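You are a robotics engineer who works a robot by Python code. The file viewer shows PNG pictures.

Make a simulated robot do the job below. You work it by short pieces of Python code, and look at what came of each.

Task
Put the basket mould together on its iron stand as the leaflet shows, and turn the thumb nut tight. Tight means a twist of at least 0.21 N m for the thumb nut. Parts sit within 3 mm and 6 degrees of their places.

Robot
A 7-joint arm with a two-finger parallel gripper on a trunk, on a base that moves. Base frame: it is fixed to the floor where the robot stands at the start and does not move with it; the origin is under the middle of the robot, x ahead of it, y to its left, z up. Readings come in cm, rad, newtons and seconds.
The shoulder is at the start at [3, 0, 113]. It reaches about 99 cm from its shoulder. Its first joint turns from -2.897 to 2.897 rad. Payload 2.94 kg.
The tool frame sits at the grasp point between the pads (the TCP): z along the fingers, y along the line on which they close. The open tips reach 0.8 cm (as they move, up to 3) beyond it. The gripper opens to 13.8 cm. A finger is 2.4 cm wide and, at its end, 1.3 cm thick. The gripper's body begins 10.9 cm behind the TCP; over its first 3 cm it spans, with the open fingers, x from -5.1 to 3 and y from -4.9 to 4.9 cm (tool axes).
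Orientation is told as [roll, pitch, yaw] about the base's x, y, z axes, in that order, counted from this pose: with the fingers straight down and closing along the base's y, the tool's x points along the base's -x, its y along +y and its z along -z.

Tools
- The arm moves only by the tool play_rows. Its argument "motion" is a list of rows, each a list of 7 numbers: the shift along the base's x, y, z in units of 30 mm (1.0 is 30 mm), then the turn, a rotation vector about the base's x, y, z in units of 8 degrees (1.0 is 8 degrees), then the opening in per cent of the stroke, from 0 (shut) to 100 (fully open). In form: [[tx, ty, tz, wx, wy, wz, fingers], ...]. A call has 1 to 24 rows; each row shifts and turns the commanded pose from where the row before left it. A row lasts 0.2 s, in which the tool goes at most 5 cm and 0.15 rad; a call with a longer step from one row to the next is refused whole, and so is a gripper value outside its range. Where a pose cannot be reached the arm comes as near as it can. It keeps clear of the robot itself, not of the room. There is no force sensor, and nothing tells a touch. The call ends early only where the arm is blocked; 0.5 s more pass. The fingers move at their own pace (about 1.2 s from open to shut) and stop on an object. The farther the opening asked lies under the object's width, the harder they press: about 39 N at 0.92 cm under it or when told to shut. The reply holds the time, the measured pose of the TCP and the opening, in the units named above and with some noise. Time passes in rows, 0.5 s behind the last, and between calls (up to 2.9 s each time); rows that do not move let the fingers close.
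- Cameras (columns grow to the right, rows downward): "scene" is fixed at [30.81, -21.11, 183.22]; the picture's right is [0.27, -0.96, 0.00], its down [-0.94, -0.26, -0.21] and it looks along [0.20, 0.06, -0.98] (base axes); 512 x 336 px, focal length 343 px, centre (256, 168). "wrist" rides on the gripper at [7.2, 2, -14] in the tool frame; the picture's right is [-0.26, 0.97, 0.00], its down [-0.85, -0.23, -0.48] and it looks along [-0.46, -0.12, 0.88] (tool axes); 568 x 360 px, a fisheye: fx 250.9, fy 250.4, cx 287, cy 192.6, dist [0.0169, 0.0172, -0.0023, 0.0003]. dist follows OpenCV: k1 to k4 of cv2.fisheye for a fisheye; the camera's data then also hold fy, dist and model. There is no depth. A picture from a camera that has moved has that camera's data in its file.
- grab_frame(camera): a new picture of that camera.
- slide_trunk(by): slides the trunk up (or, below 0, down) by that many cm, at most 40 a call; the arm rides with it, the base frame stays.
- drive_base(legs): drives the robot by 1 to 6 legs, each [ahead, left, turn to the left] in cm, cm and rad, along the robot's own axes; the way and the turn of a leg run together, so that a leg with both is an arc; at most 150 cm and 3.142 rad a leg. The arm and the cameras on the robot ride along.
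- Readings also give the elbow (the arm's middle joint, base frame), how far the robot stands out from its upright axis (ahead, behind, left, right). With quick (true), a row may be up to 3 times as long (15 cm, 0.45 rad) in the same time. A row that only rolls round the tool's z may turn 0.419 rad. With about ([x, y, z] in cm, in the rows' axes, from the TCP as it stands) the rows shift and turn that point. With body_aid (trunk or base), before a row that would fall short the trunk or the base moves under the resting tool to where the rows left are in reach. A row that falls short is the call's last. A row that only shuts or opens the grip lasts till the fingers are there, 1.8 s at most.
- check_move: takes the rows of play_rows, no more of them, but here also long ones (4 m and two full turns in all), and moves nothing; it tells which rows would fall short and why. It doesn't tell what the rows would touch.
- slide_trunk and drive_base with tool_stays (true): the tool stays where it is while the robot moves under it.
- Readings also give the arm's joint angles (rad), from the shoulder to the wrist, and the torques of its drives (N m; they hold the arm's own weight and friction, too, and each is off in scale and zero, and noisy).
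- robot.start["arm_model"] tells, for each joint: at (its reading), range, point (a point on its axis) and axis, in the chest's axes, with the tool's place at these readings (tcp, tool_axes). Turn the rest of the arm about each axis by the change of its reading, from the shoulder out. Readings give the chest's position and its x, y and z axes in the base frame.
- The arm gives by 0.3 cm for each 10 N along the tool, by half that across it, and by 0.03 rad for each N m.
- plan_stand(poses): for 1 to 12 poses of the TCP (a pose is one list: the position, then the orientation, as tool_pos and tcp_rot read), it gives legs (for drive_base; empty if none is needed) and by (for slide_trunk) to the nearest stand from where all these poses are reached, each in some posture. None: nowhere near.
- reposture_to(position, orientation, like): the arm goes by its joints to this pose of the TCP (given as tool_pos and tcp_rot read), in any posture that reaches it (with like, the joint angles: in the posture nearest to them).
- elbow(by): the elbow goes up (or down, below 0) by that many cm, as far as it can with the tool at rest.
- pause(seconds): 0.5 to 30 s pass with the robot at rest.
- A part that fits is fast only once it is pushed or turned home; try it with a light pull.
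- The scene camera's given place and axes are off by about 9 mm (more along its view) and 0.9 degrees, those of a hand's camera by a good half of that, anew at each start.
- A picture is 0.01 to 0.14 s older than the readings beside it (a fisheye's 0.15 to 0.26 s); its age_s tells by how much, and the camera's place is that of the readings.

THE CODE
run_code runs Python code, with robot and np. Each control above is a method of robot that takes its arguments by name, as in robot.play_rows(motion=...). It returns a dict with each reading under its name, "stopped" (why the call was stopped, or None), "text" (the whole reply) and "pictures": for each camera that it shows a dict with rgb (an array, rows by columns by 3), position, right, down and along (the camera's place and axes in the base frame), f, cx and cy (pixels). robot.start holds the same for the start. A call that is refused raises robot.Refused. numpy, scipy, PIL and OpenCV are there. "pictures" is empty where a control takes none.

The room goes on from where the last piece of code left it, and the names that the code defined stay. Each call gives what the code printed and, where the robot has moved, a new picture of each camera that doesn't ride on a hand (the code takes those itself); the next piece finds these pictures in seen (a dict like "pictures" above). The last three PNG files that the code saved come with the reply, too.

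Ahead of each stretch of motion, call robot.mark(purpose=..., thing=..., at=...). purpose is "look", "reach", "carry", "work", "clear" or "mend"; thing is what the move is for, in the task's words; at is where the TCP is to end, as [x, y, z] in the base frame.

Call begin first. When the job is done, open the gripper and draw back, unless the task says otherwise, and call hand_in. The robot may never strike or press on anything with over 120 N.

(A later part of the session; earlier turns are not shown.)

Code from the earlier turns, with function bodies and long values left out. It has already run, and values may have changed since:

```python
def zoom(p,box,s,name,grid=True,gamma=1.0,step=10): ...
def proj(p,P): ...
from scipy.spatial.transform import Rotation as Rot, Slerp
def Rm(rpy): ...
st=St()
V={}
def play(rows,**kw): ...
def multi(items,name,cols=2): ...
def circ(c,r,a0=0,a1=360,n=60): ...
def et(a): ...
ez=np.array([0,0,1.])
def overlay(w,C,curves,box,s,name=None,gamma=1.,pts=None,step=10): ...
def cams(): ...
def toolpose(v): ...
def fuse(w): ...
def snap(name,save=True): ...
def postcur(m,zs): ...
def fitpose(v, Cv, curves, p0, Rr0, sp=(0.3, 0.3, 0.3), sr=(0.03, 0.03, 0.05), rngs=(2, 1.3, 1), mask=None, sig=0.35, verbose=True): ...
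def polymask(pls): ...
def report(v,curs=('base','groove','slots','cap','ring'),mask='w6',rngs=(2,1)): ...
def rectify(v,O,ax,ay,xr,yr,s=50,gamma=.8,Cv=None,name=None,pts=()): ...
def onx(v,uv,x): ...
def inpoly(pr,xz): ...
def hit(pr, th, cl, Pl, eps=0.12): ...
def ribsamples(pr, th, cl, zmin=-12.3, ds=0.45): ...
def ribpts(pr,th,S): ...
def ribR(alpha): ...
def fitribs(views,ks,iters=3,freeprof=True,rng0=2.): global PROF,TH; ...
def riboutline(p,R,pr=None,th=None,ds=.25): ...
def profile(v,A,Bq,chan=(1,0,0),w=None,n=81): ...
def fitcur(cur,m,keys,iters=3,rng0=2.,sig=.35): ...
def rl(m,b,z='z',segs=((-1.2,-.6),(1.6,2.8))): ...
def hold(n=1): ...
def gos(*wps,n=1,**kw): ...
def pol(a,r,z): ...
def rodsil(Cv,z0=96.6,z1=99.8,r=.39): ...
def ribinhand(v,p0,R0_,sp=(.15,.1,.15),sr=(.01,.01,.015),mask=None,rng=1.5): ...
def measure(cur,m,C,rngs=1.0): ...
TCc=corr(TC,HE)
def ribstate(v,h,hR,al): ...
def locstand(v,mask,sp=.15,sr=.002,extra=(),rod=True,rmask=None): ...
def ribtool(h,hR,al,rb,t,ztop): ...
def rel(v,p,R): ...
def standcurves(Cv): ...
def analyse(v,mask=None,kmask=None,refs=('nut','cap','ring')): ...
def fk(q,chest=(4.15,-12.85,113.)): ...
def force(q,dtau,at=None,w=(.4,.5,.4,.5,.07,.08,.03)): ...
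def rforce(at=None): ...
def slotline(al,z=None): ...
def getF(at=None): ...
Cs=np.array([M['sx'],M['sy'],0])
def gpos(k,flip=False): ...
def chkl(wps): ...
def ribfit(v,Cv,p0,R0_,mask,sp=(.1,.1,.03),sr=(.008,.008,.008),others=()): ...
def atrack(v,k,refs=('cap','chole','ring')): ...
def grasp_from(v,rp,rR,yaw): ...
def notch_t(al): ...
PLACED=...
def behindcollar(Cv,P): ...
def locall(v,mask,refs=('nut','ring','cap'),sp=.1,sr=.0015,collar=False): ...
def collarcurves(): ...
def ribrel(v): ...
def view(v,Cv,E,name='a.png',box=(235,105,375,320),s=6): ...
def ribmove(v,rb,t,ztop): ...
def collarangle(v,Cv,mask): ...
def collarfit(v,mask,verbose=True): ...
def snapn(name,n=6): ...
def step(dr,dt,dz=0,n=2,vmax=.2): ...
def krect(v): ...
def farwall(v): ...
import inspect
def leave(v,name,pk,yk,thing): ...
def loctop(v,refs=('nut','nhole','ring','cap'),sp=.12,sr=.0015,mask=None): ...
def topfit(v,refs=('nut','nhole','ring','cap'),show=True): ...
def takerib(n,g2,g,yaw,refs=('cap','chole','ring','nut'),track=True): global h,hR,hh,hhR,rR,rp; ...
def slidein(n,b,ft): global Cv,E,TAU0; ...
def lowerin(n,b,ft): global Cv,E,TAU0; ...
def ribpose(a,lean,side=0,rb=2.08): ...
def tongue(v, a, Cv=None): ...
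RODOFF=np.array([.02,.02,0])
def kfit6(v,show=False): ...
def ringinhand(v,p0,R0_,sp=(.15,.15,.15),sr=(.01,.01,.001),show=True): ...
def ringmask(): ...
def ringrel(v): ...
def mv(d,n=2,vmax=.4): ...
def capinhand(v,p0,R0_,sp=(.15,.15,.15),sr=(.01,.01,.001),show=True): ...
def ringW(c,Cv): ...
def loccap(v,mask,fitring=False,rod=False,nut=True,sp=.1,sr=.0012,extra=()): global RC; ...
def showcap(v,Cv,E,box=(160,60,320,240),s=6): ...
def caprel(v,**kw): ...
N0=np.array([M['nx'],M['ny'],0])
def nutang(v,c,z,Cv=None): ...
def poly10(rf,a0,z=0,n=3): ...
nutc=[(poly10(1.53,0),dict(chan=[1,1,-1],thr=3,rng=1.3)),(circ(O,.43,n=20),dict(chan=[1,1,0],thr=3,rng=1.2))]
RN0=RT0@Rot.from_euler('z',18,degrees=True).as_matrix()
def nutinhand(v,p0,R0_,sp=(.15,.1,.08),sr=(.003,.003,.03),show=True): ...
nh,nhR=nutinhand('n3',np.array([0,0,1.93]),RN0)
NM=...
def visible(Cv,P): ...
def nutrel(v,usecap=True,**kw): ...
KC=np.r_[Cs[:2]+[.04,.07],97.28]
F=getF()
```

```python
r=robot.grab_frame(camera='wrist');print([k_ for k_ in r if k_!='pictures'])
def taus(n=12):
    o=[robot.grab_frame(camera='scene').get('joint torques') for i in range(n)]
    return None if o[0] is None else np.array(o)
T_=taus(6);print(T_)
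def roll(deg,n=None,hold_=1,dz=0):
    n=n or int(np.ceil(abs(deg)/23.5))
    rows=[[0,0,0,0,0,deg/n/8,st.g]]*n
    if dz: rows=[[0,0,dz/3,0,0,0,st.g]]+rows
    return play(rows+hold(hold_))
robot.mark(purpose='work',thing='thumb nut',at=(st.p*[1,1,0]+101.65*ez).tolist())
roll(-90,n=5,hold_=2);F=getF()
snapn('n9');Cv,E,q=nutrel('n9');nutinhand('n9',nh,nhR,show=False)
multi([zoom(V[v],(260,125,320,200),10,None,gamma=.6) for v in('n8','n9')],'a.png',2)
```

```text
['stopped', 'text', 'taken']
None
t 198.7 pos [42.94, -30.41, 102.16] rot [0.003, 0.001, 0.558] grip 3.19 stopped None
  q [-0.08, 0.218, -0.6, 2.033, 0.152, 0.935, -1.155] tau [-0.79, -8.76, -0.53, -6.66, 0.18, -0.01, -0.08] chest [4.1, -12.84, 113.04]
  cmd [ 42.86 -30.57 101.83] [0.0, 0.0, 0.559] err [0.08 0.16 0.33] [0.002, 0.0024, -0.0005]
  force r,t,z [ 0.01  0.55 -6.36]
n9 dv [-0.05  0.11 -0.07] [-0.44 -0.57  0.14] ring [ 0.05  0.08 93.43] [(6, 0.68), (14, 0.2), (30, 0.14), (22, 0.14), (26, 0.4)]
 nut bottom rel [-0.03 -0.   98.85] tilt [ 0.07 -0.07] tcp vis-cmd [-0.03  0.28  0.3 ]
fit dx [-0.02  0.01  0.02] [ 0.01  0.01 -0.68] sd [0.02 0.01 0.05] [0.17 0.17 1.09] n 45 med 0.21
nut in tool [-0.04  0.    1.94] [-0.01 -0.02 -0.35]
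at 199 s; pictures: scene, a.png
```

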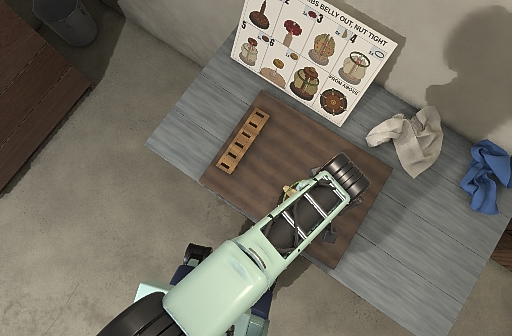

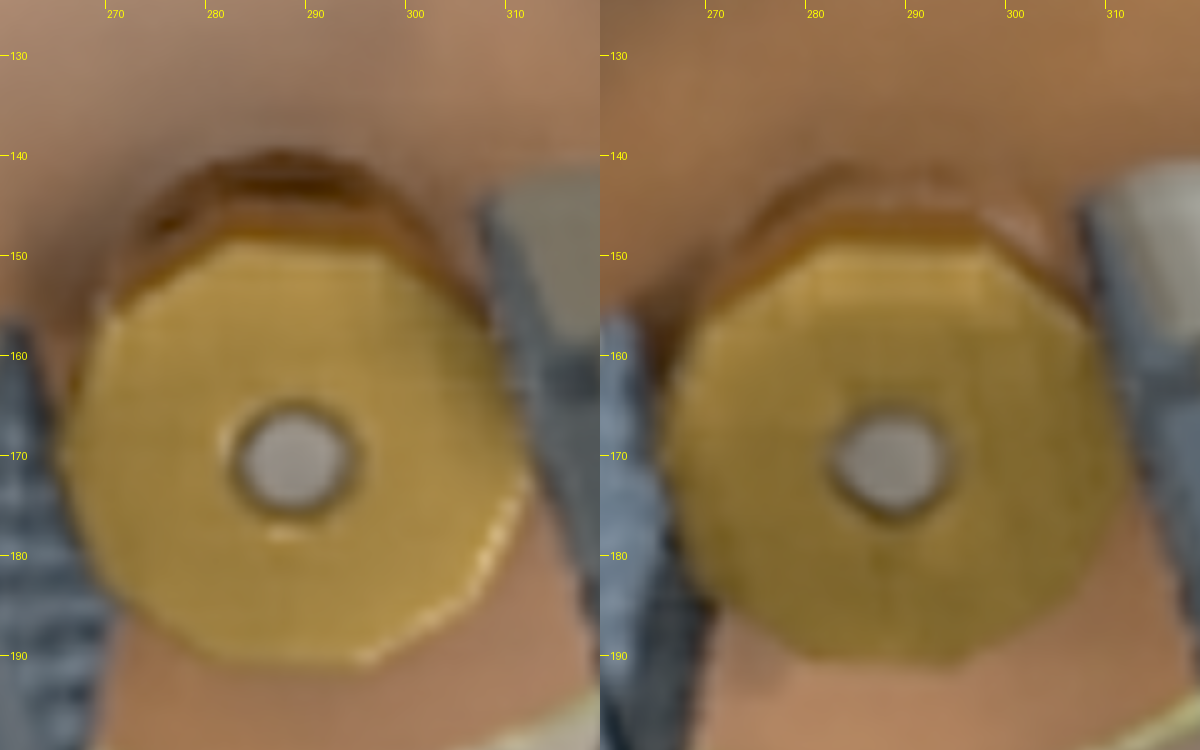

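```python
roll(-216,hold_=2);F=getF()
snapn('n10');Cv,E,q=nutrel('n10');nutinhand('n10',nh,nhR,show=False)
print(st.last['text'].split('joints allow')[1][:50])
multi([zoom(V[v],(260,125,320,200),10,None,gamma=.6) for v in('n9','n10')],'a.png',2)
```

```text
t 201.2 pos [42.89, -30.32, 102.12] rot [0.003, 0.001, 3.074] grip 3.19 stopped None
  q [-0.644, 0.548, -1.379, 2.037, 0.618, 1.077, 2.187] tau [-1.33, -7.78, -3.09, -6.71, 0.78, 0.02, -0.07] chest [4.07, -12.84, 113.04]
  cmd [ 42.86 -30.57 101.83] [0.0, 0.0, 3.072] err [0.03 0.25 0.29] [-0.0031, -0.0008, 0.0022]
  force r,t,z [ 1.75  1.26 -2.38]
n10 dv [ 0.03  0.07 -0.06] [ 0.13 -0.   -0.07] ring [ 0.05  0.08 93.43] [(10, 0.37), (11, 0.11), (30, 0.32), (21, 0.11), (29, 0.32)]
 nut bottom rel [-0.01  0.01 98.82] tilt [0.05 0.07] tcp vis-cmd [0.04 0.28 0.26]
fit dx [ 0.02 -0.04  0.05] [ 0.01  0.01 -0.22] sd [0.02 0.01 0.05] [0.17 0.17 1.07] n 47 med 0.2
nut in tool [-0.   -0.05  1.97] [-0.01 -0.02  0.12]
 a turn about the tool's z of: [1.222, -5.76]
trun
at 201 s; pictures: scene, a.png
```

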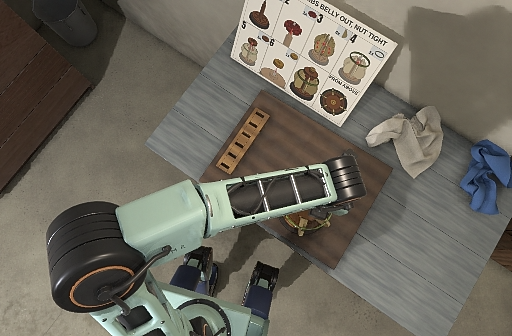

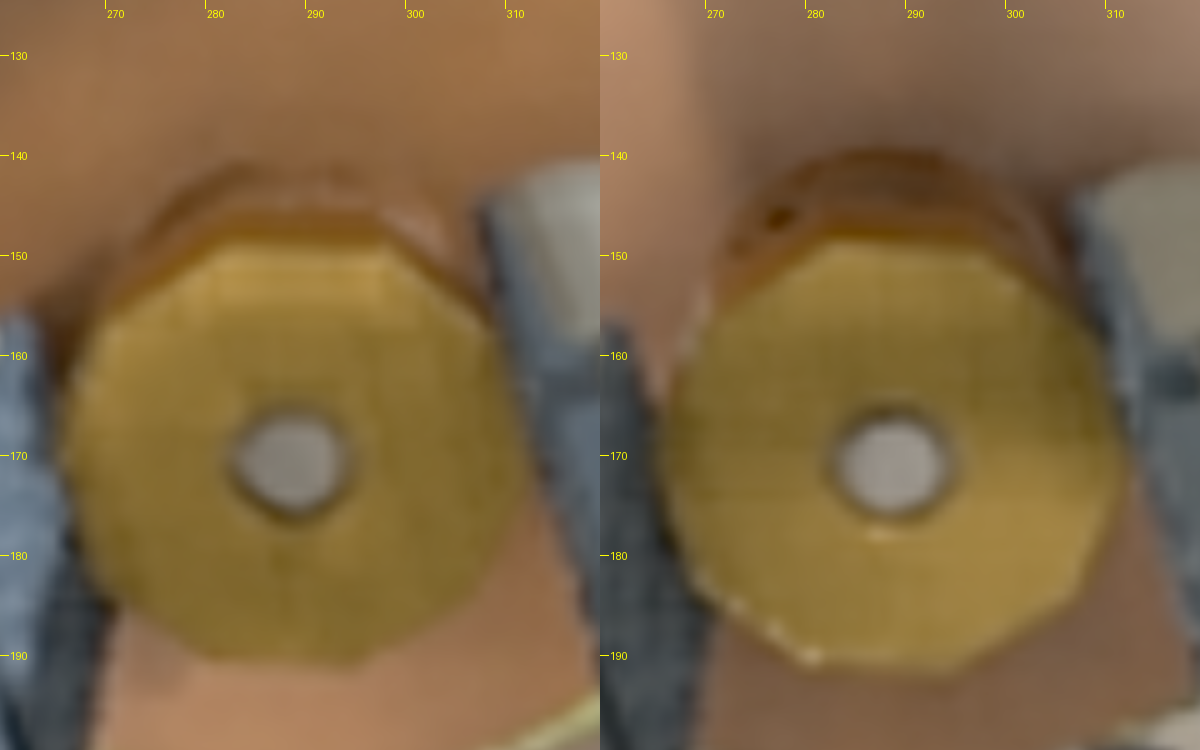

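```python
play([[0,0,0,0,0,-18/8,0]]);print(' tau7',st.last['joint torques'][6])
def rewind(name,deg=324,dz=0):
    global nh_,nhR_
    n=int(np.ceil(deg/23.5))
    rows=[[0,0,0,0,0,0,31]]+([[0,0,dz/3,0,0,0,31]] if dz else [])+[[0,0,0,0,0,deg/n/8,31]]*n+[[0,0,0,0,0,0,31]]*2
    play(rows);snapn(name)
    Cv,E=loccap(name,NM,nut=False,extra=[(circ(KC,4.19,n=60),dict(chan=[1,0,-.6],thr=3,rng=1.3))])
    p,R=toolpose(name);pred=R.T@(Cs+RODOFF+NT*ez-p);print(' tcp',p-Cs,'pred nut in tool',pred)
    nh_,nhR_=nutinhand(name,pred,RN0,sp=(.1,.1,.06),sr=(.003,.003,.1))
    return p,R
NT=100.07
p,R=rewind('n11')
```

```text
t 202.0 pos [42.89, -30.32, 102.12] rot [0.002, -0.001, 2.757] grip 3.19 stopped None
  q [-0.665, 0.614, -1.442, 2.039, 0.688, 1.119, 2.44] tau [-0.48, -8.46, -4.47, -6.49, 0.19, 0.21, -0.06] chest [4.12, -12.83, 113.03]
  cmd [ 42.86 -30.57 101.83] [0.0, 0.0, 2.758] err [0.03 0.25 0.29] [-0.0015, 0.0017, -0.0006]
 tau7 -0.06
t 205.7 pos [43.08, -30.35, 101.83] rot [0.005, -0.001, 2.131] grip 4.27 stopped None
  q [0.124, 0.201, -0.368, 2.037, 0.086, 0.923, -2.663] tau [-0.25, -11.62, -0.71, -8.19, 0.0, -0.06, -0.09] chest [4.13, -12.84, 113.02]
  cmd [ 42.86 -30.57 101.83] [0.0, 0.0, 2.129] err [0.22 0.22 0.  ] [-0.0018, 0.0048, 0.0017]
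n11 dv [0.   0.04 0.  ] [ 1.19 -0.86 -0.01] ring [ 0.05  0.08 93.43] [(6, 0.1), (13, 0.08), (30, 0.16), (17, 0.16), (31, 0.37)]
 tcp [  0.07  -0.03 101.89] pred nut in tool [-0.07  0.01  1.82]
fit dx [-0.04  0.07  0.05] [-0.04  0.01 -2.71] sd [0.02 0.01 0.04] [0.17 0.17 1.38] n 49 med 0.3
nut in tool [-0.1   0.07  1.87] [-0.04  0.01 -2.71]
at 206 s; pictures: scene, a.png
```

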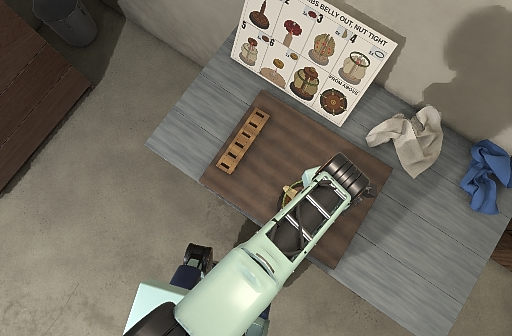

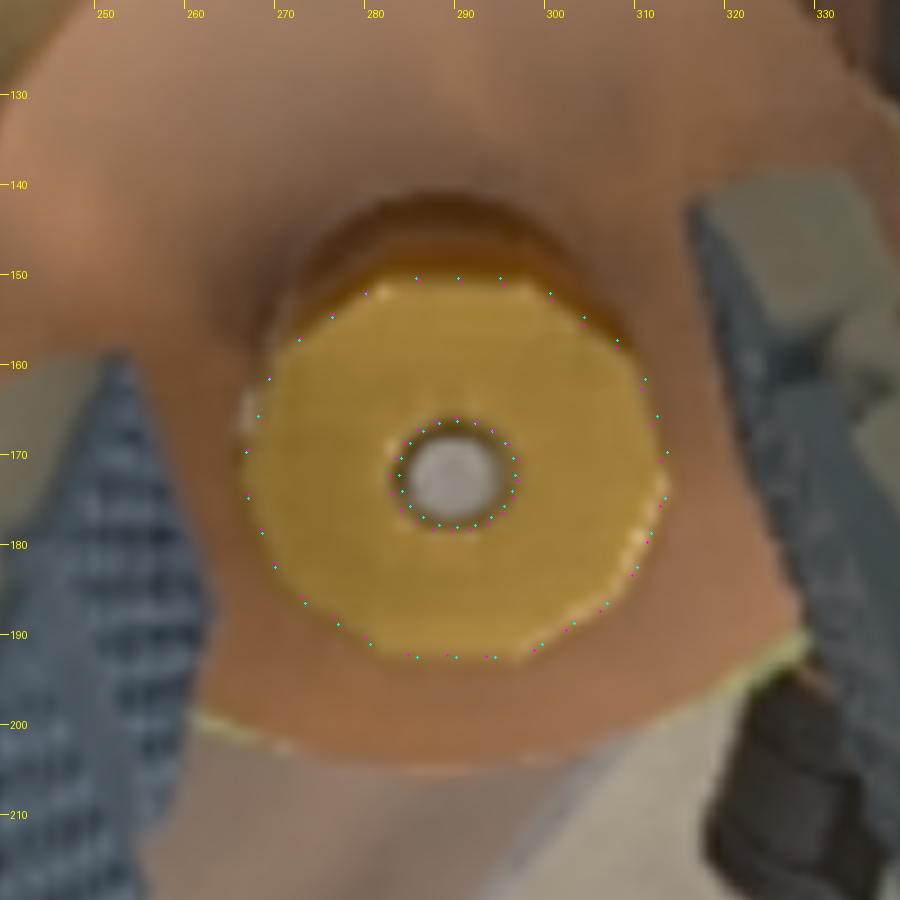

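```python
def stroke(name,corr_,segs=(162,162),dz=-.1):
    d=st.R@np.r_[corr_,0]
    rows=([[d[0]/3,d[1]/3,0,0,0,0,31]] if np.hypot(*corr_)>.04 else [])+[[0,0,0,0,0,0,0]]+([[0,0,dz/3,0,0,0,0]] if dz else [])
    first=True
    for s in segs:
        n=int(np.ceil(s/23.5));play((rows if first else [])+[[0,0,0,0,0,-s/n/8,0]]*n);first=False
        F=getF();t7=st.last['joint torques'][6];print('  tau7',t7)
        if t7>.08: break
    play(hold(1));print('  tau7',st.last['joint torques'][6])
    snapn(name)
    Cv,E=loccap(name,NM,nut=False,extra=[(circ(KC,4.19,n=60),dict(chan=[1,0,-.6],thr=3,rng=1.3))])
    p,R=toolpose(name);print(' tcp',p-Cs)
    nutinhand(name,np.array([0,0,nh_[2]]),RN0,sp=(.1,.1,.06),sr=(.003,.003,.1))
stroke('n12',[-.08,.04])
```

```text
t 208.6 pos [42.89, -30.34, 101.8] rot [0.007, -0.002, -0.705] grip 3.2 stopped None
  q [-0.262, 0.258, -0.817, 2.044, 0.241, 0.93, 0.024] tau [0.46, -9.69, -1.06, -7.47, -0.06, 0.32, -0.13] chest [4.16, -12.83, 113.06]
  cmd [ 42.78 -30.53 101.73] [0.0, 0.0, -0.698] err [0.11 0.19 0.07] [0.0041, -0.006, -0.0069]
  force r,t,z [-1.64  0.24 -2.48]
  tau7 -0.13
t 210.6 pos [42.86, -30.27, 101.72] rot [0.004, 0.002, 2.752] grip 3.2 stopped None
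  q [-0.665, 0.607, -1.431, 2.051, 0.684, 1.1, 2.447] tau [-0.1, -9.22, -5.7, -8.45, 0.31, -0.71, -0.06] chest [4.07, -12.79, 113.08]
  cmd [ 42.78 -30.53 101.73] [0.0, 0.0, 2.758] err [ 0.08  0.26 -0.01] [-0.0045, -0.0003, -0.0056]
  force r,t,z [ 1.32 -2.06  5.57]
  tau7 -0.06
t 210.8 pos [42.86, -30.27, 101.72] rot [0.004, 0.002, 2.752] grip 3.2 stopped None
  q [-0.665, 0.607, -1.431, 2.051, 0.684, 1.1, 2.447] tau [0.09, -9.25, -5.57, -8.56, 0.14, -0.71, -0.08] chest [4.06, -12.8, 113.08]
  cmd [ 42.78 -30.53 101.73] [0.0, 0.0, 2.758] err [ 0.08  0.26 -0.01] [-0.0045, -0.0003, -0.0056]
  tau7 -0.08
n12 dv [ 0.04  0.13 -0.02] [-0.56 -0.22 -0.11] ring [ 0.05  0.08 93.43] [(7, 0.41), (12, 0.05), (30, 0.3), (21, 0.09), (31, 0.28)]
 tcp [ -0.09   0.04 101.8 ]
fit dx [ 0.05 -0.02  0.01] [ 0.   -0.01 -0.58] sd [0.02 0.01 0.04] [0.17 0.17 1.31] n 47 med 0.18
nut in tool [ 0.05 -0.02  1.88] [ 0.   -0.01 -0.58]
at 211 s; pictures: scene, a.png
```

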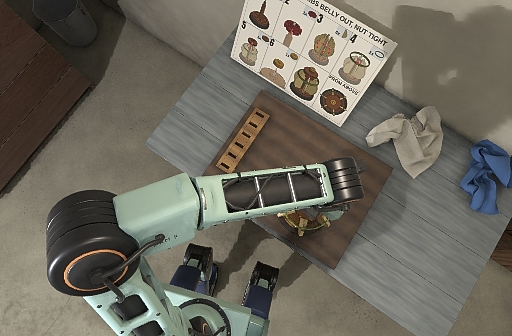

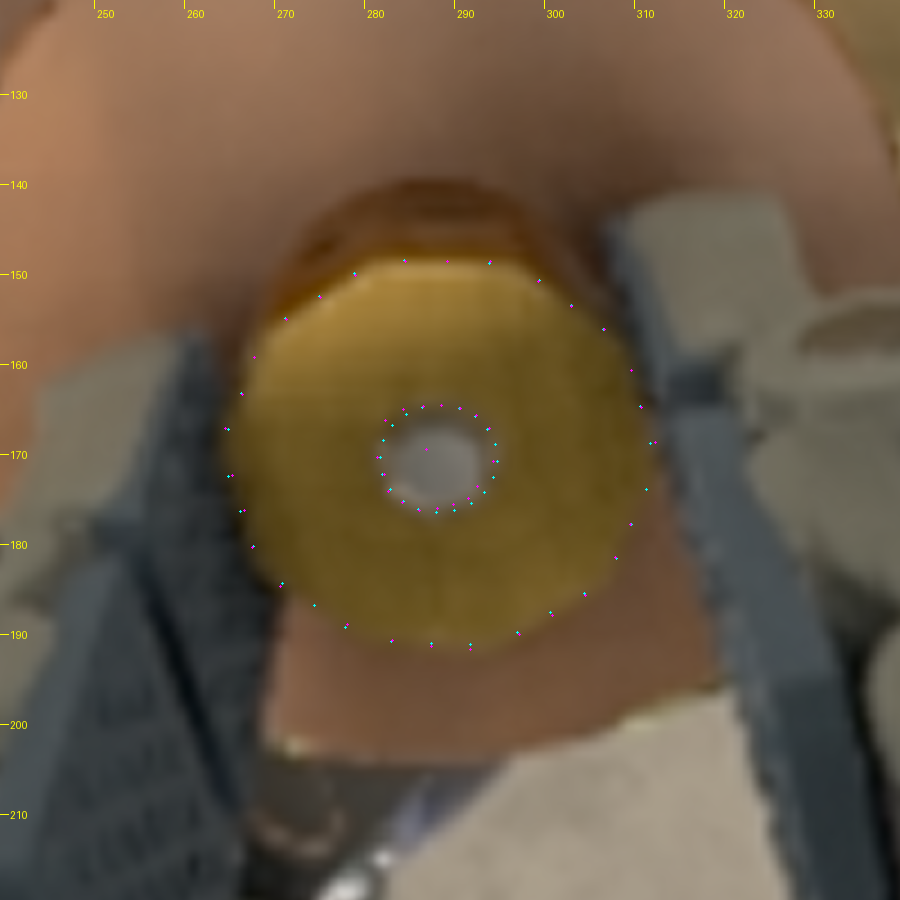

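```python
NT=99.95
p,R=rewind('n13')
```

```text
t 214.6 pos [42.92, -30.27, 101.79] rot [0.005, -0.003, 2.13] grip 4.29 stopped None
  q [0.155, 0.199, -0.332, 2.039, 0.077, 0.922, -2.653] tau [-0.52, -11.64, -0.66, -8.18, 0.01, -0.05, -0.09] chest [4.08, -12.84, 112.89]
  cmd [ 42.78 -30.53 101.73] [0.0, 0.0, 2.129] err [0.14 0.26 0.06] [-0.0001, 0.0058, 0.0007]
n13 dv [ 0.06  0.02 -0.  ] [ 0.42  0.07 -0.06] ring [ 0.05  0.08 93.43] [(6, 0.08), (13, 0.08), (30, 0.19), (17, 0.1), (34, 0.4)]
 tcp [  0.04   0.04 101.82] pred nut in tool [0.02 0.02 1.87]
fit dx [-0.03  0.04  0.04] [-0.04  0.   -0.23] sd [0.02 0.01 0.04] [0.17 0.17 1.31] n 50 med 0.23
nut in tool [-0.01  0.07  1.91] [-0.04  0.   -0.23]
at 215 s; pictures: scene, a.png
```

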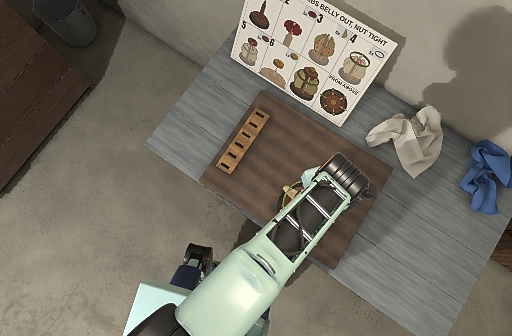

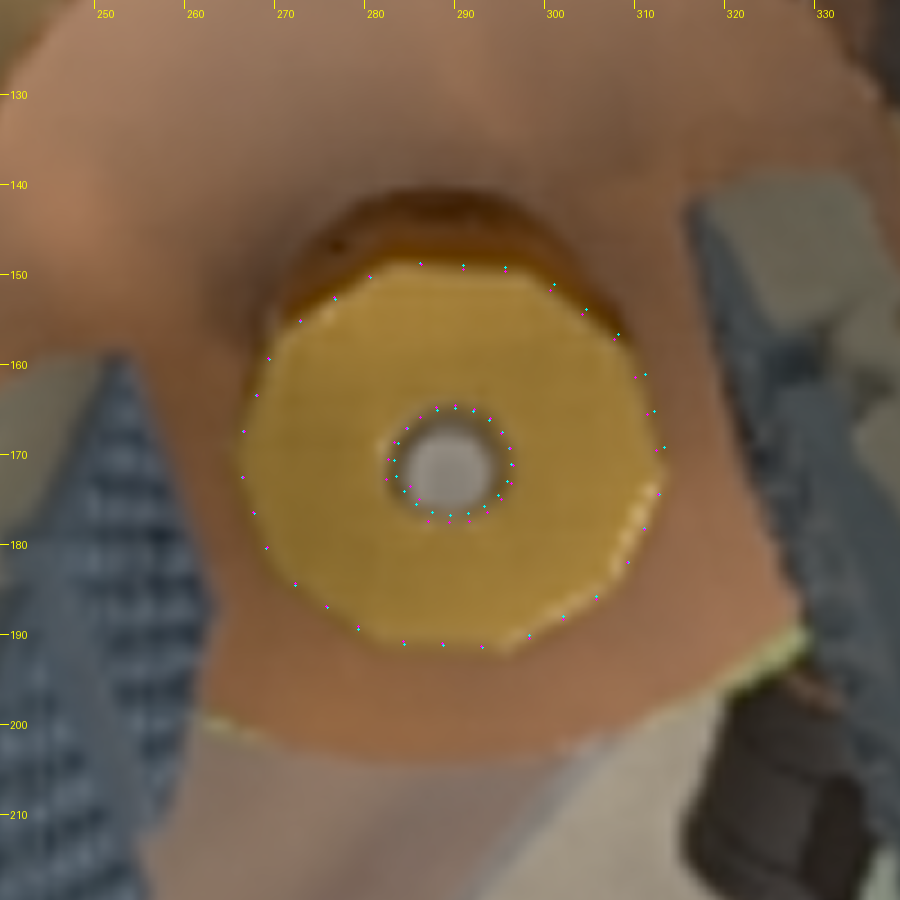

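```python
ims=[]
for v in('g1','g2','w8','w9'):
    Cv=cams()[v];c=proj(Cv,np.r_[N0[:2],82]).astype(int);print(v,c,Cv['position'])
    if not(25<c[0]<540 and 25<c[1]<335): continue
    ims.append(overlay(V[v],Cv,[poly10(1.6,.6,0,4)[0]+np.r_[N0[:2],z] for z in(82.45,81.15)],(c[0]-30,c[1]-30,c[0]+30,c[1]+30),10,None,gamma=.5))
multi(ims,'a.png',2)
```

```text
g1 [122 144] [ 56.17 -23.13  99.46]
g2 [ 96 156] [ 56.45 -23.41  95.85]
w8 [264 232] [ 36.72 -29.53 111.97]
w9 [264 233] [ 36.71 -29.51 111.64]
at 215 s; pictures: a.png
```

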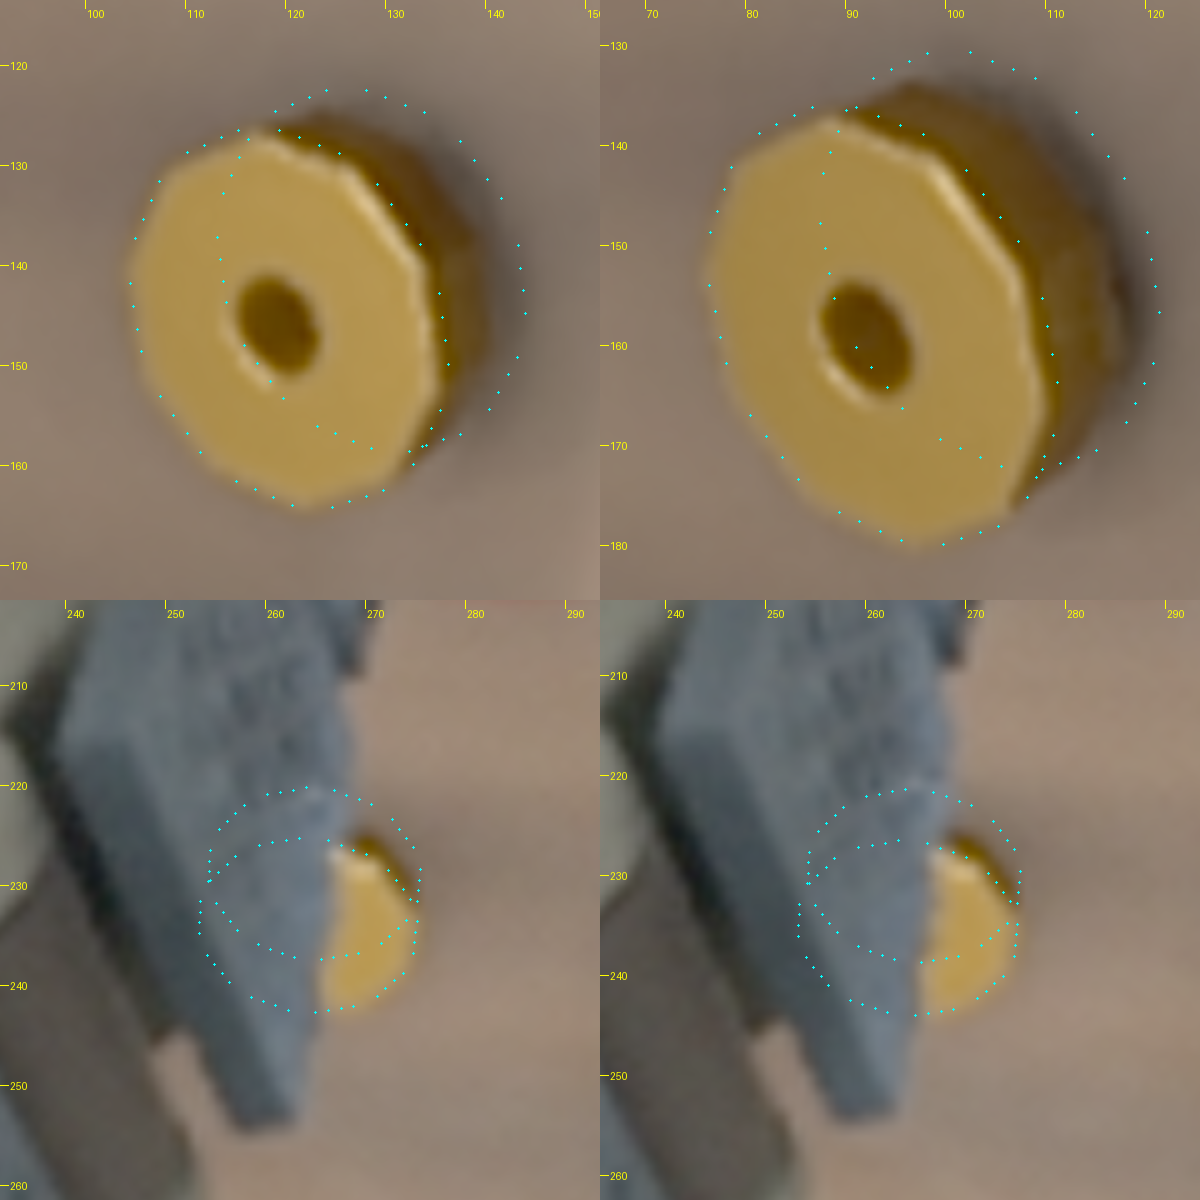

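```python
def quiet(rows):
    r=robot.play_rows(motion=rows);st.last=r
    for x in rows:
        st.p=st.p+np.array(x[:3])*3; st.R=Rot.from_rotvec(np.radians(np.array(x[3:6])*8)).as_matrix()@st.R; st.g=x[6]
    if r['stopped']: print('STOPPED',r['text'])
    return r
def feel(name,corr_=(0,0),dz=-.14,total=324):
    d=st.R@np.r_[corr_,0]
    rows=([[d[0]/3,d[1]/3,0,0,0,0,31]] if np.hypot(*corr_)>.04 else [])+[[0,0,0,0,0,0,0],[0,0,dz/3,0,0,0,0]]
    n=int(np.ceil(total/23.5));done=0
    for i in range(n):
        r=quiet((rows if i==0 else [])+[[0,0,0,0,0,-total/n/8,0]]);done+=total/n
        t7=r['joint torques'][6];e=Rot.from_matrix(Rm(r['tcp_rot'])@st.R.T).as_rotvec()[2]
        print('%.1f %3.0f tau7 %.2f z %.2f yawerr %.3f grip %.2f'%(r['time_s'],done,t7,r['tool_pos'][2],e,r['gripper_width']))
        if t7>.04 or r['stopped']: break
    play(hold(1));print('  tau7',st.last['joint torques'][6])
    snapn(name)
    Cv,E=loccap(name,NM,nut=False,extra=[(circ(KC,4.19,n=60),dict(chan=[1,0,-.6],thr=3,rng=1.3))])
    p,R=toolpose(name);print(' tcp',p-Cs)
    nutinhand(name,np.array([0,0,nh_[2]]),RN0,sp=(.1,.1,.06),sr=(.003,.003,.1),show=False)
    overlay(V[name],Cv,[riboutline(p_,R_,ds=.6) for p_,R_ in PLACED],(205,50,375,220),6,'a.png',gamma=.8)
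    return done
done=feel('n14')
```

```text
216.2  23 tau7 -0.12 z 101.78 yawerr -0.004 grip 3.20
217.0  46 tau7 -0.07 z 101.77 yawerr -0.003 grip 3.20
217.6  69 tau7 -0.05 z 101.76 yawerr -0.001 grip 3.20
218.3  93 tau7 -0.08 z 101.75 yawerr -0.005 grip 3.20
219.1 116 tau7 -0.06 z 101.75 yawerr -0.005 grip 3.20
219.6 139 tau7 -0.09 z 101.72 yawerr -0.004 grip 3.20
220.3 162 tau7 -0.09 z 101.71 yawerr -0.005 grip 3.20
221.1 185 tau7 -0.08 z 101.70 yawerr -0.006 grip 3.20
221.7 208 tau7 -0.08 z 101.76 yawerr -0.008 grip 3.20
222.3 231 tau7 -0.07 z 101.76 yawerr -0.006 grip 3.20
222.9 255 tau7 -0.13 z 101.75 yawerr 0.001 grip 3.20
223.6 278 tau7 -0.08 z 101.67 yawerr -0.002 grip 3.20
224.1 301 tau7 -0.10 z 101.66 yawerr -0.000 grip 3.20
224.9 324 tau7 -0.06 z 101.67 yawerr -0.002 grip 3.20
t 225.2 pos [42.87, -30.19, 101.67] rot [0.003, 0.003, 2.754] grip 3.2 stopped None
  q [-0.661, 0.597, -1.419, 2.049, 0.674, 1.093, 2.457] tau [-0.71, -9.27, -4.17, -8.65, 0.71, -0.11, -0.11] chest [4.1, -12.95, 113.02]
  cmd [ 42.78 -30.53 101.59] [0.0, 0.0, 2.758] err [0.09 0.34 0.08] [-0.0039, -0.0017, -0.0036]
  tau7 -0.11
n14 dv [ 0.04  0.08 -0.04] [-0.68 -0.02 -0.08] ring [ 0.05  0.08 93.43] [(7, 0.3), (12, 0.03), (30, 0.28), (21, 0.1), (30, 0.44)]
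 tcp [ -0.04   0.05 101.7 ]
fit dx [ 0.01 -0.02  0.01] [ 0.01 -0.03  0.66] sd [0.02 0.01 0.04] [0.17 0.17 1.31] n 47 med 0.22
nut in tool [ 0.01 -0.02  1.91] [ 0.01 -0.03  0.66]
at 225 s; pictures: scene, a.png
```

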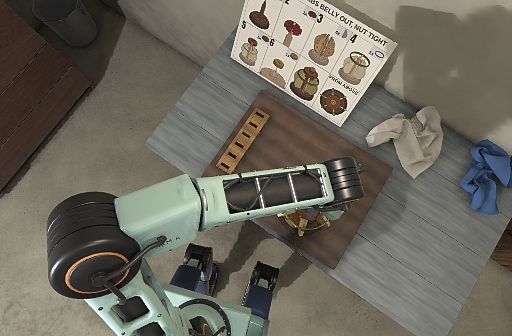

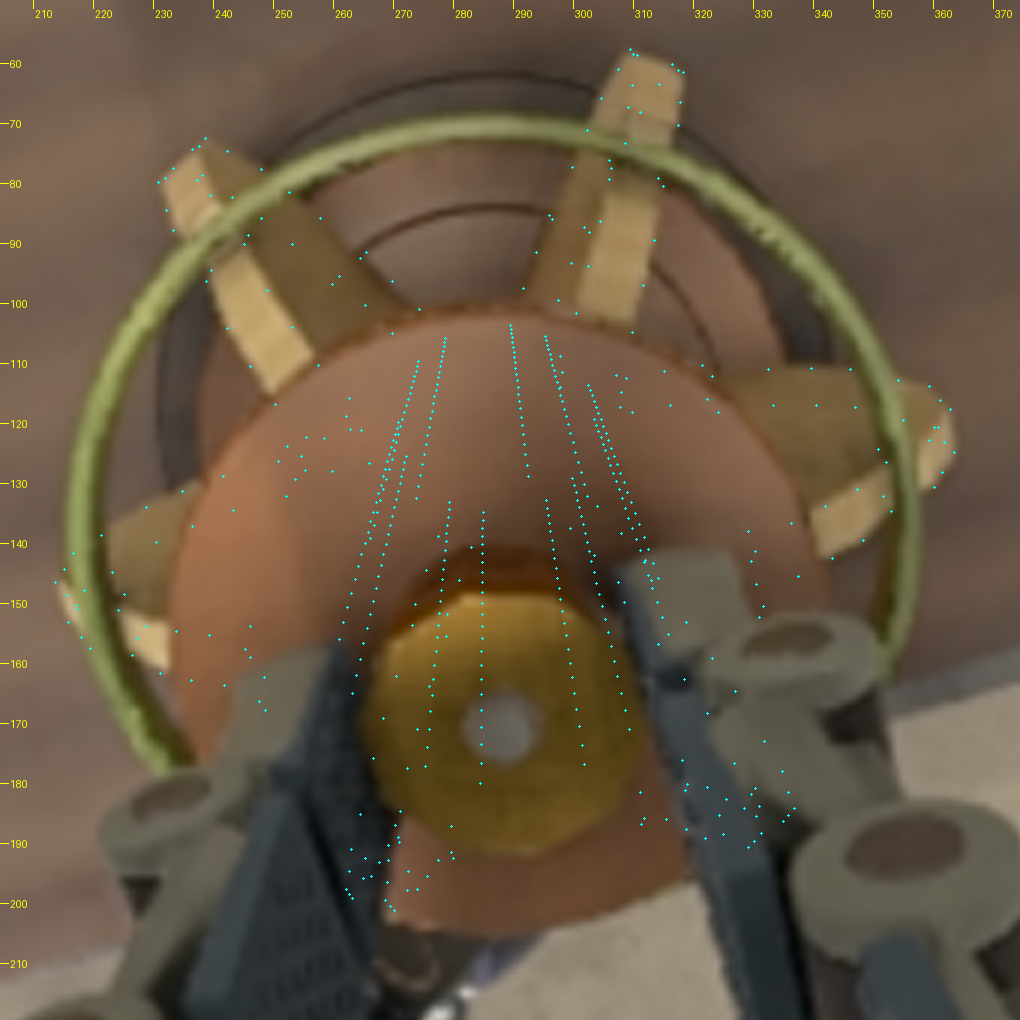

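```python
NT=99.82
p,R=rewind('n15')
if np.hypot(*nh_[:2])<.12: done=feel('n16',dz=-.13)
```

```text
t 229.0 pos [42.97, -30.39, 101.59] rot [0.003, 0.005, 2.131] grip 4.27 stopped None
  q [0.14, 0.199, -0.347, 2.044, 0.079, 0.909, -2.656] tau [-0.62, -11.57, -0.73, -8.17, -0.1, -0.06, -0.1] chest [4.12, -12.88, 112.91]
  cmd [ 42.78 -30.53 101.59] [0.0, 0.0, 2.129] err [0.19 0.14 0.  ] [-0.0058, -0.0001, 0.0017]
n15 dv [ 0.05  0.02 -0.1 ] [ 1.14  0.67 -0.06] ring [ 0.05  0.08 93.43] [(6, 0.34), (13, 0.12), (30, 0.24), (19, 0.13), (30, 0.36)]
 tcp [  0.11  -0.01 101.63] pred nut in tool [-0.08  0.05  1.81]
fit dx [-0.05  0.05  0.03] [-0.03  0.   -0.9 ] sd [0.02 0.01 0.04] [0.17 0.17 1.36] n 50 med 0.24
nut in tool [-0.13  0.1   1.84] [-0.03  0.   -0.9 ]
at 229 s; pictures: scene, a.png
```

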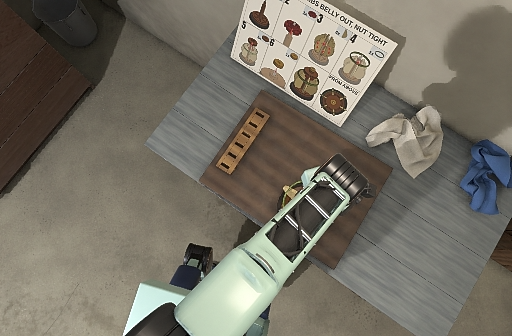

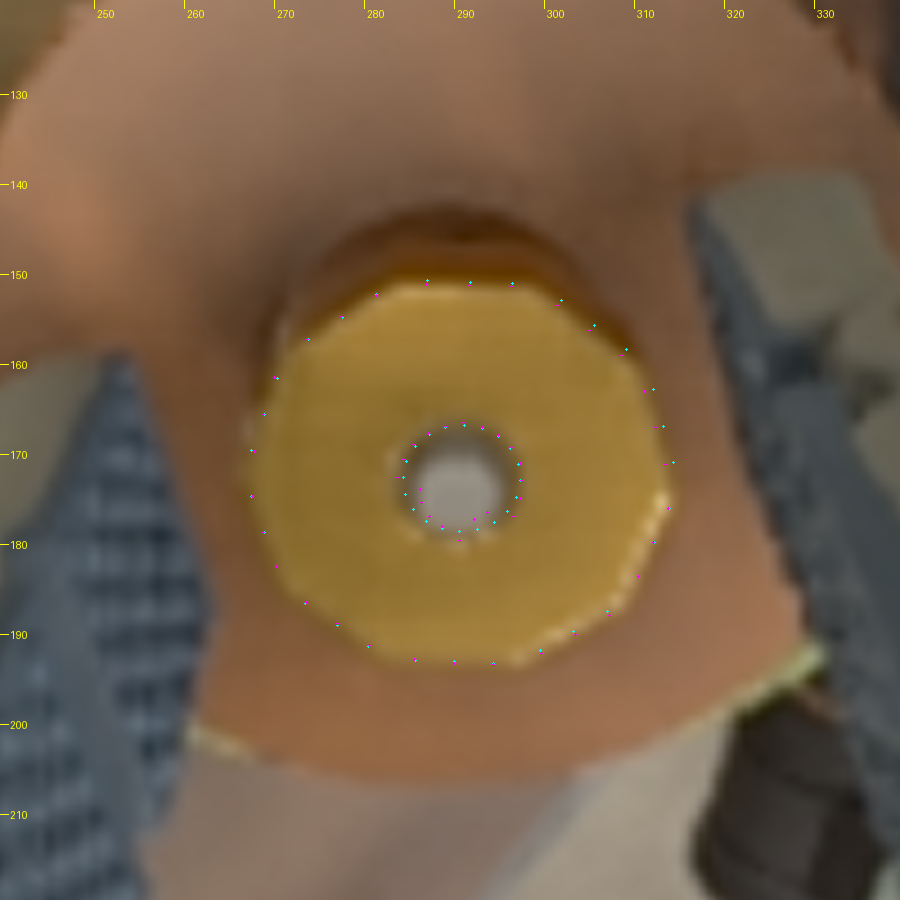

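```python
done=feel('n16',corr_=(-.08,.05),dz=-.13)
```

```text
230.7  23 tau7 -0.11 z 101.72 yawerr -0.002 grip 3.20
231.3  46 tau7 -0.07 z 101.71 yawerr -0.000 grip 3.20
231.9  69 tau7 -0.08 z 101.71 yawerr -0.004 grip 3.20
232.5  93 tau7 -0.05 z 101.70 yawerr -0.001 grip 3.20
233.1 116 tau7 -0.09 z 101.69 yawerr -0.006 grip 3.20
233.6 139 tau7 -0.06 z 101.64 yawerr 0.000 grip 3.20
234.5 162 tau7 -0.13 z 101.63 yawerr -0.004 grip 3.20
235.2 185 tau7 -0.08 z 101.62 yawerr -0.005 grip 3.20
235.7 208 tau7 -0.08 z 101.62 yawerr -0.000 grip 3.20
236.3 231 tau7 -0.08 z 101.61 yawerr 0.002 grip 3.20
237.0 255 tau7 -0.08 z 101.66 yawerr 0.001 grip 3.20
237.7 278 tau7 -0.09 z 101.65 yawerr -0.003 grip 3.20
238.3 301 tau7 -0.09 z 101.65 yawerr -0.004 grip 3.20
238.8 324 tau7 -0.06 z 101.64 yawerr -0.001 grip 3.20
t 239.1 pos [42.81, -30.25, 101.64] rot [0.003, 0.004, 2.755] grip 3.2 stopped None
  q [-0.658, 0.593, -1.414, 2.053, 0.672, 1.084, 2.456] tau [-0.22, -8.8, -4.58, -7.32, -0.09, 0.23, -0.17] chest [4.03, -12.93, 113.08]
  cmd [ 42.7  -30.48 101.46] [0.0, 0.0, 2.758] err [0.11 0.23 0.18] [-0.0043, -0.0026, -0.0026]
  tau7 -0.17
n16 dv [ 0.09  0.07 -0.05] [-1.06 -0.23 -0.1 ] ring [ 0.05  0.08 93.43] [(7, 0.35), (12, 0.09), (30, 0.27), (22, 0.06), (32, 0.33)]
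 tcp [ -0.02   0.04 101.58]
fit dx [-0.02 -0.03 -0.02] [ 0.01 -0.01 -0.16] sd [0.02 0.01 0.04] [0.17 0.17 1.27] n 48 med 0.24
nut in tool [-0.02 -0.03  1.82] [ 0.01 -0.01 -0.16]
at 239 s; pictures: scene, a.png
```

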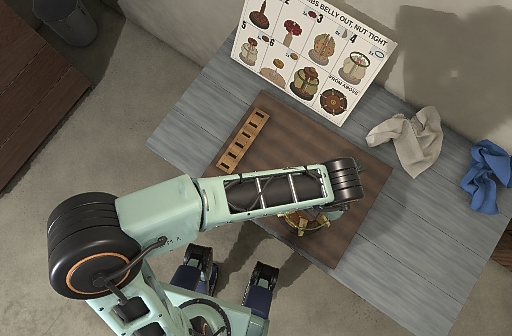

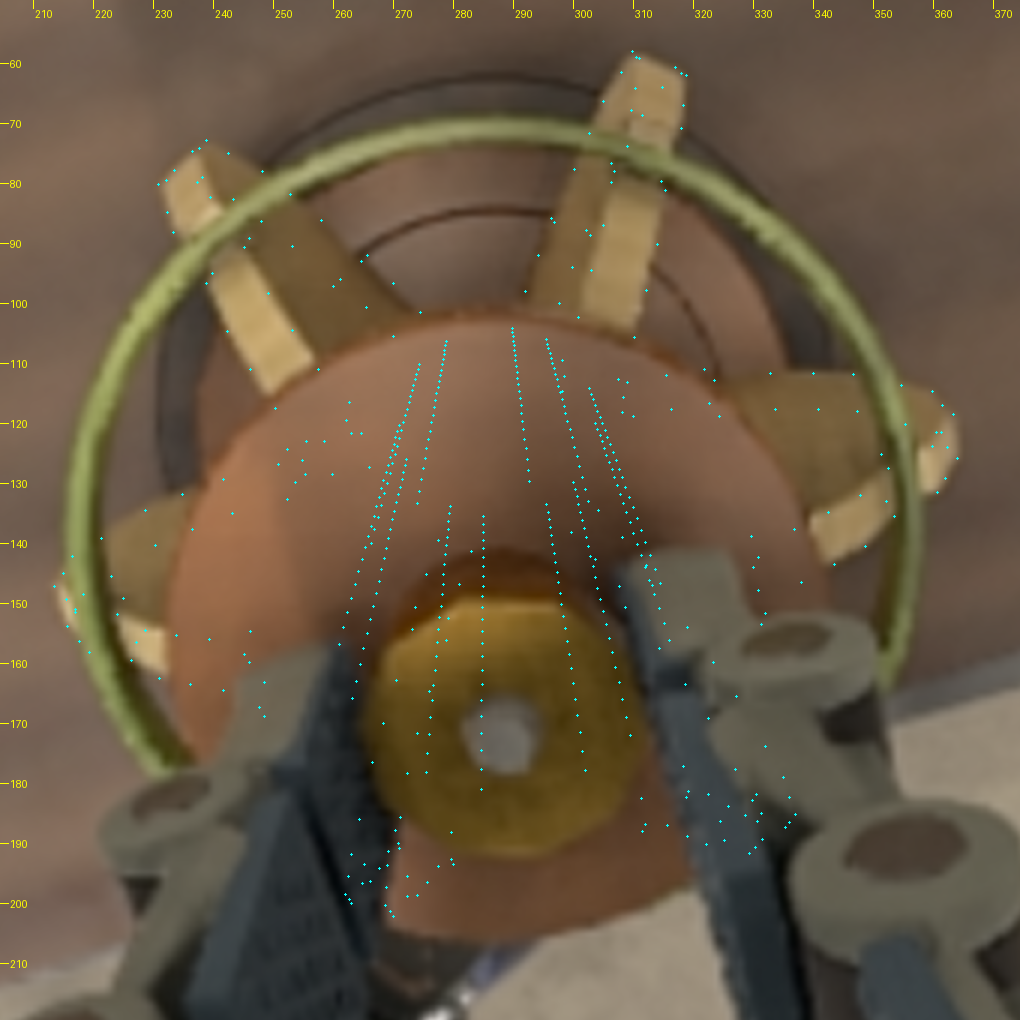

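```python
multi([zoom(V[v],(272,155,306,189),10,None,gamma=.6) for v in('n8','n11','n13','n15','n10','n12','n14','n16')],'a.png',4)
for v in('n8','n10','n11','n12','n13','n14','n15','n16'):
    p,R=toolpose(v)
    a,b,_=fitpose(v,TCc,nutc[:1],np.array([0,0,1.9]),RN0,sp=(.1,.1,.06),sr=(.003,.003,.1),rngs=(3,1.5,1),verbose=False)
    print(v,'nut top',(p+R@a)-Cs,a)
```

```text
n8 nut top [ -0.02   0.02 100.21] [-0.04  0.01  1.98]
n10 nut top [  0.03   0.06 100.12] [-0.01 -0.04  1.97]
n11 nut top [-0.06  0.05 99.94] [-0.14  0.06  1.95]
n12 nut top [-0.04  0.04 99.92] [ 0.04 -0.02  1.88]
n13 nut top [-0.03  0.05 99.87] [-0.03  0.05  1.95]
n14 nut top [-0.03  0.05 99.81] [ 0.01 -0.02  1.9 ]
n15 nut top [-0.05  0.08 99.72] [-0.17  0.08  1.91]
n16 nut top [-0.03  0.06 99.72] [-0.02 -0.02  1.86]
at 239 s; pictures: a.png
```

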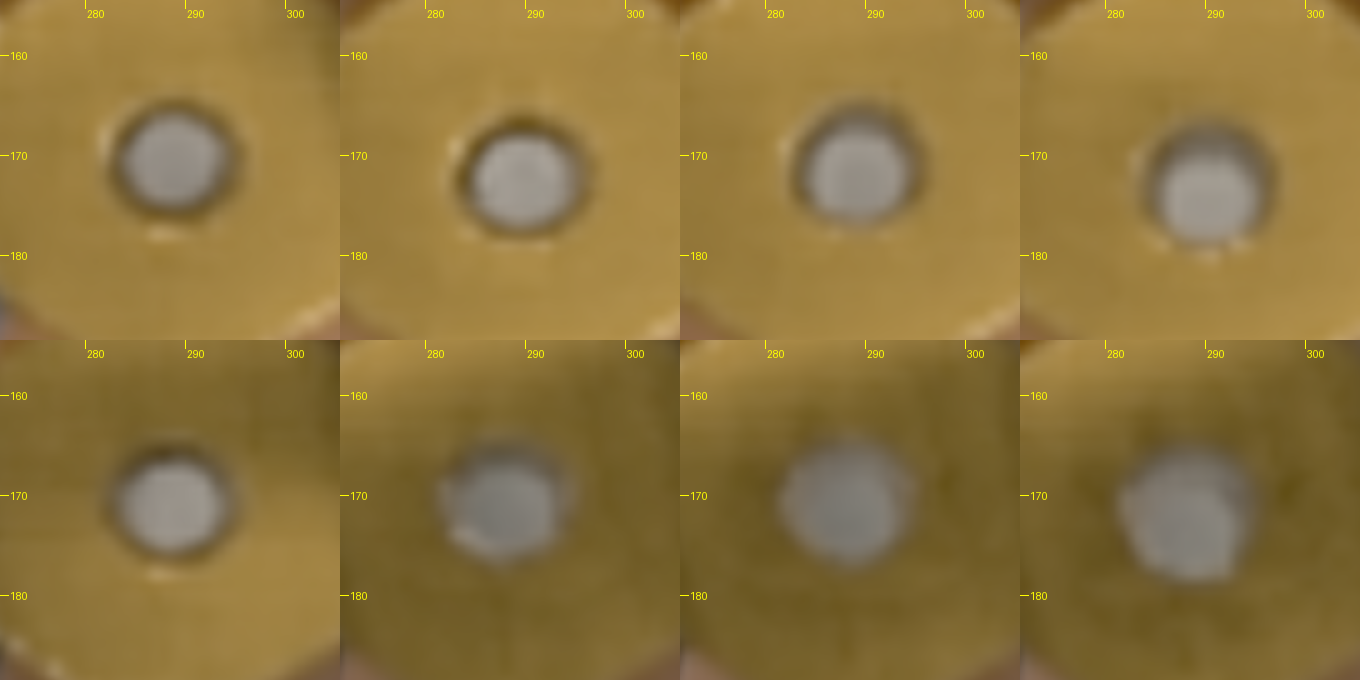

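```python
NT=99.7
p,R=rewind('n17')
```

```text
t 242.9 pos [42.84, -30.34, 101.41] rot [0.004, 0.0, 2.131] grip 4.3 stopped None
  q [0.164, 0.201, -0.325, 2.049, 0.077, 0.908, -2.655] tau [-0.54, -11.21, -0.67, -8.16, 0.08, -0.04, -0.08] chest [4.03, -12.93, 113.06]
  cmd [ 42.7  -30.48 101.46] [0.0, 0.0, 2.129] err [ 0.14  0.14 -0.05] [-0.0021, 0.0034, 0.0017]
n17 dv [ 0.04 -0.01  0.07] [ 0.47 -0.94 -0.03] ring [ 0.05  0.08 93.43] [(7, 0.3), (13, 0.04), (30, 0.18), (19, 0.11), (31, 0.44)]
 tcp [ -0.09  -0.01 101.52] pred nut in tool [ 0.03 -0.11  1.82]
fit dx [-0.03  0.08  0.  ] [-0.01  0.   -0.21] sd [0.02 0.01 0.04] [0.17 0.17 1.31] n 47 med 0.24
nut in tool [-0.   -0.04  1.82] [-0.01  0.   -0.21]
at 243 s; pictures: scene, a.png
```

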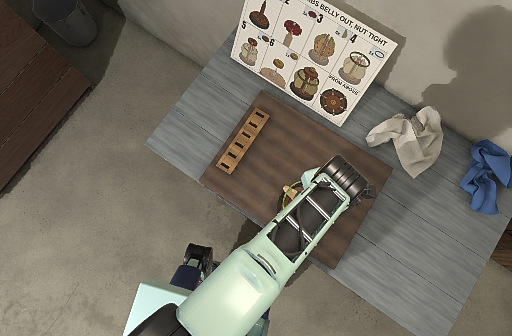

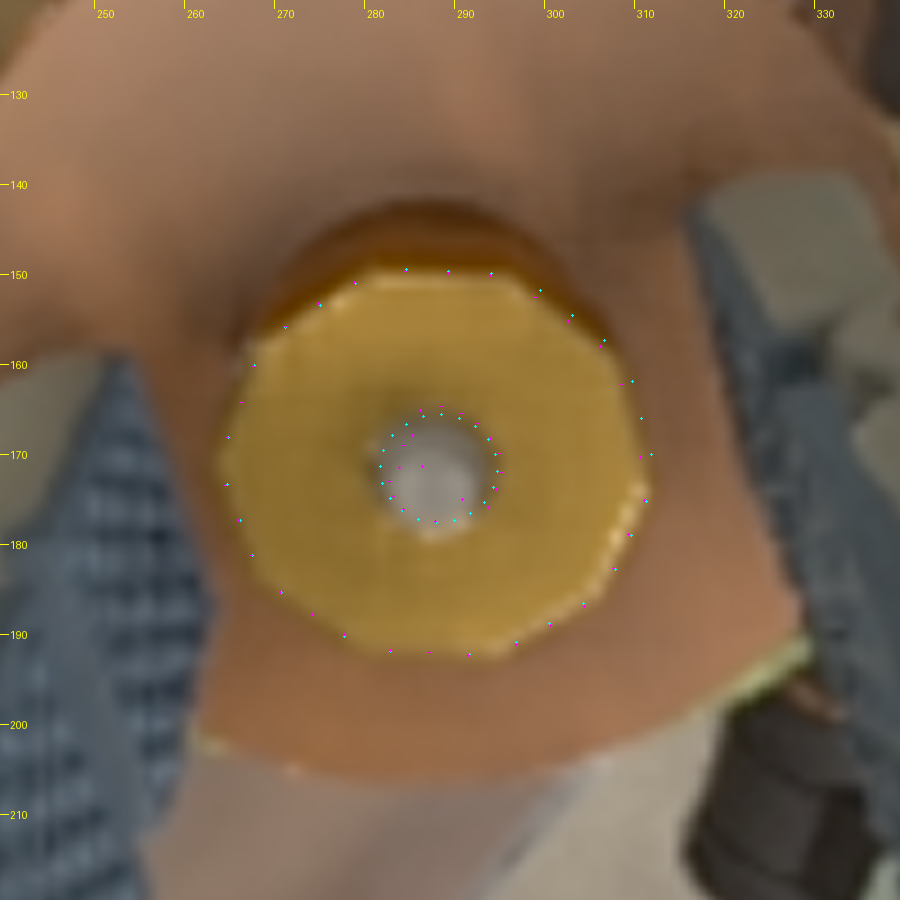

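```python
src=inspect.getsource(feel).replace('total/23.5','total/18.01').replace('t7>.04','t7>.02');exec(src)
done=feel('n18',dz=-.13)
```

```text
244.4  18 tau7 -0.10 z 101.47 yawerr 0.003 grip 3.19
245.1  36 tau7 -0.06 z 101.46 yawerr -0.001 grip 3.19
245.8  54 tau7 -0.11 z 101.44 yawerr -0.002 grip 3.19
246.3  72 tau7 -0.06 z 101.43 yawerr 0.001 grip 3.19
246.9  90 tau7 -0.07 z 101.43 yawerr -0.001 grip 3.19
247.6 108 tau7 -0.06 z 101.45 yawerr 0.002 grip 3.19
248.1 126 tau7 -0.05 z 101.44 yawerr 0.002 grip 3.19
248.7 144 tau7 -0.05 z 101.43 yawerr 0.006 grip 3.19
249.3 162 tau7 0.01 z 101.42 yawerr 0.006 grip 3.19
250.2 180 tau7 0.00 z 101.41 yawerr 0.002 grip 3.19
250.8 198 tau7 0.08 z 101.37 yawerr 0.004 grip 3.19
t 251.0 pos [43.01, -30.4, 101.37] rot [0.006, -0.005, -1.324] grip 3.19 stopped None
  q [-0.333, 0.279, -0.902, 2.056, 0.278, 0.922, 0.611] tau [0.05, -9.52, -2.46, -6.69, -0.31, 1.17, 0.04] chest [4.15, -13.02, 112.89]
  cmd [ 42.7  -30.48 101.33] [0.0, 0.0, -1.326] err [0.31 0.08 0.04] [-0.0034, -0.007, 0.0025]
  tau7 0.04
n18 dv [-0.03  0.16 -0.1 ] [-0.28  0.4  -0.01] ring [ 0.05  0.08 93.43] [(11, 0.3), (10, 0.4), (30, 0.15), (19, 0.18), (25, 0.3)]
 tcp [  0.03   0.02 101.37]
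fit dx [-0.03 -0.07  0.1 ] [-0.    0.06 -1.69] sd [0.02 0.01 0.04] [0.17 0.17 1.33] n 45 med 0.31
nut in tool [-0.03 -0.07  1.92] [-0.    0.06 -1.69]
at 251 s; pictures: scene, a.png
```

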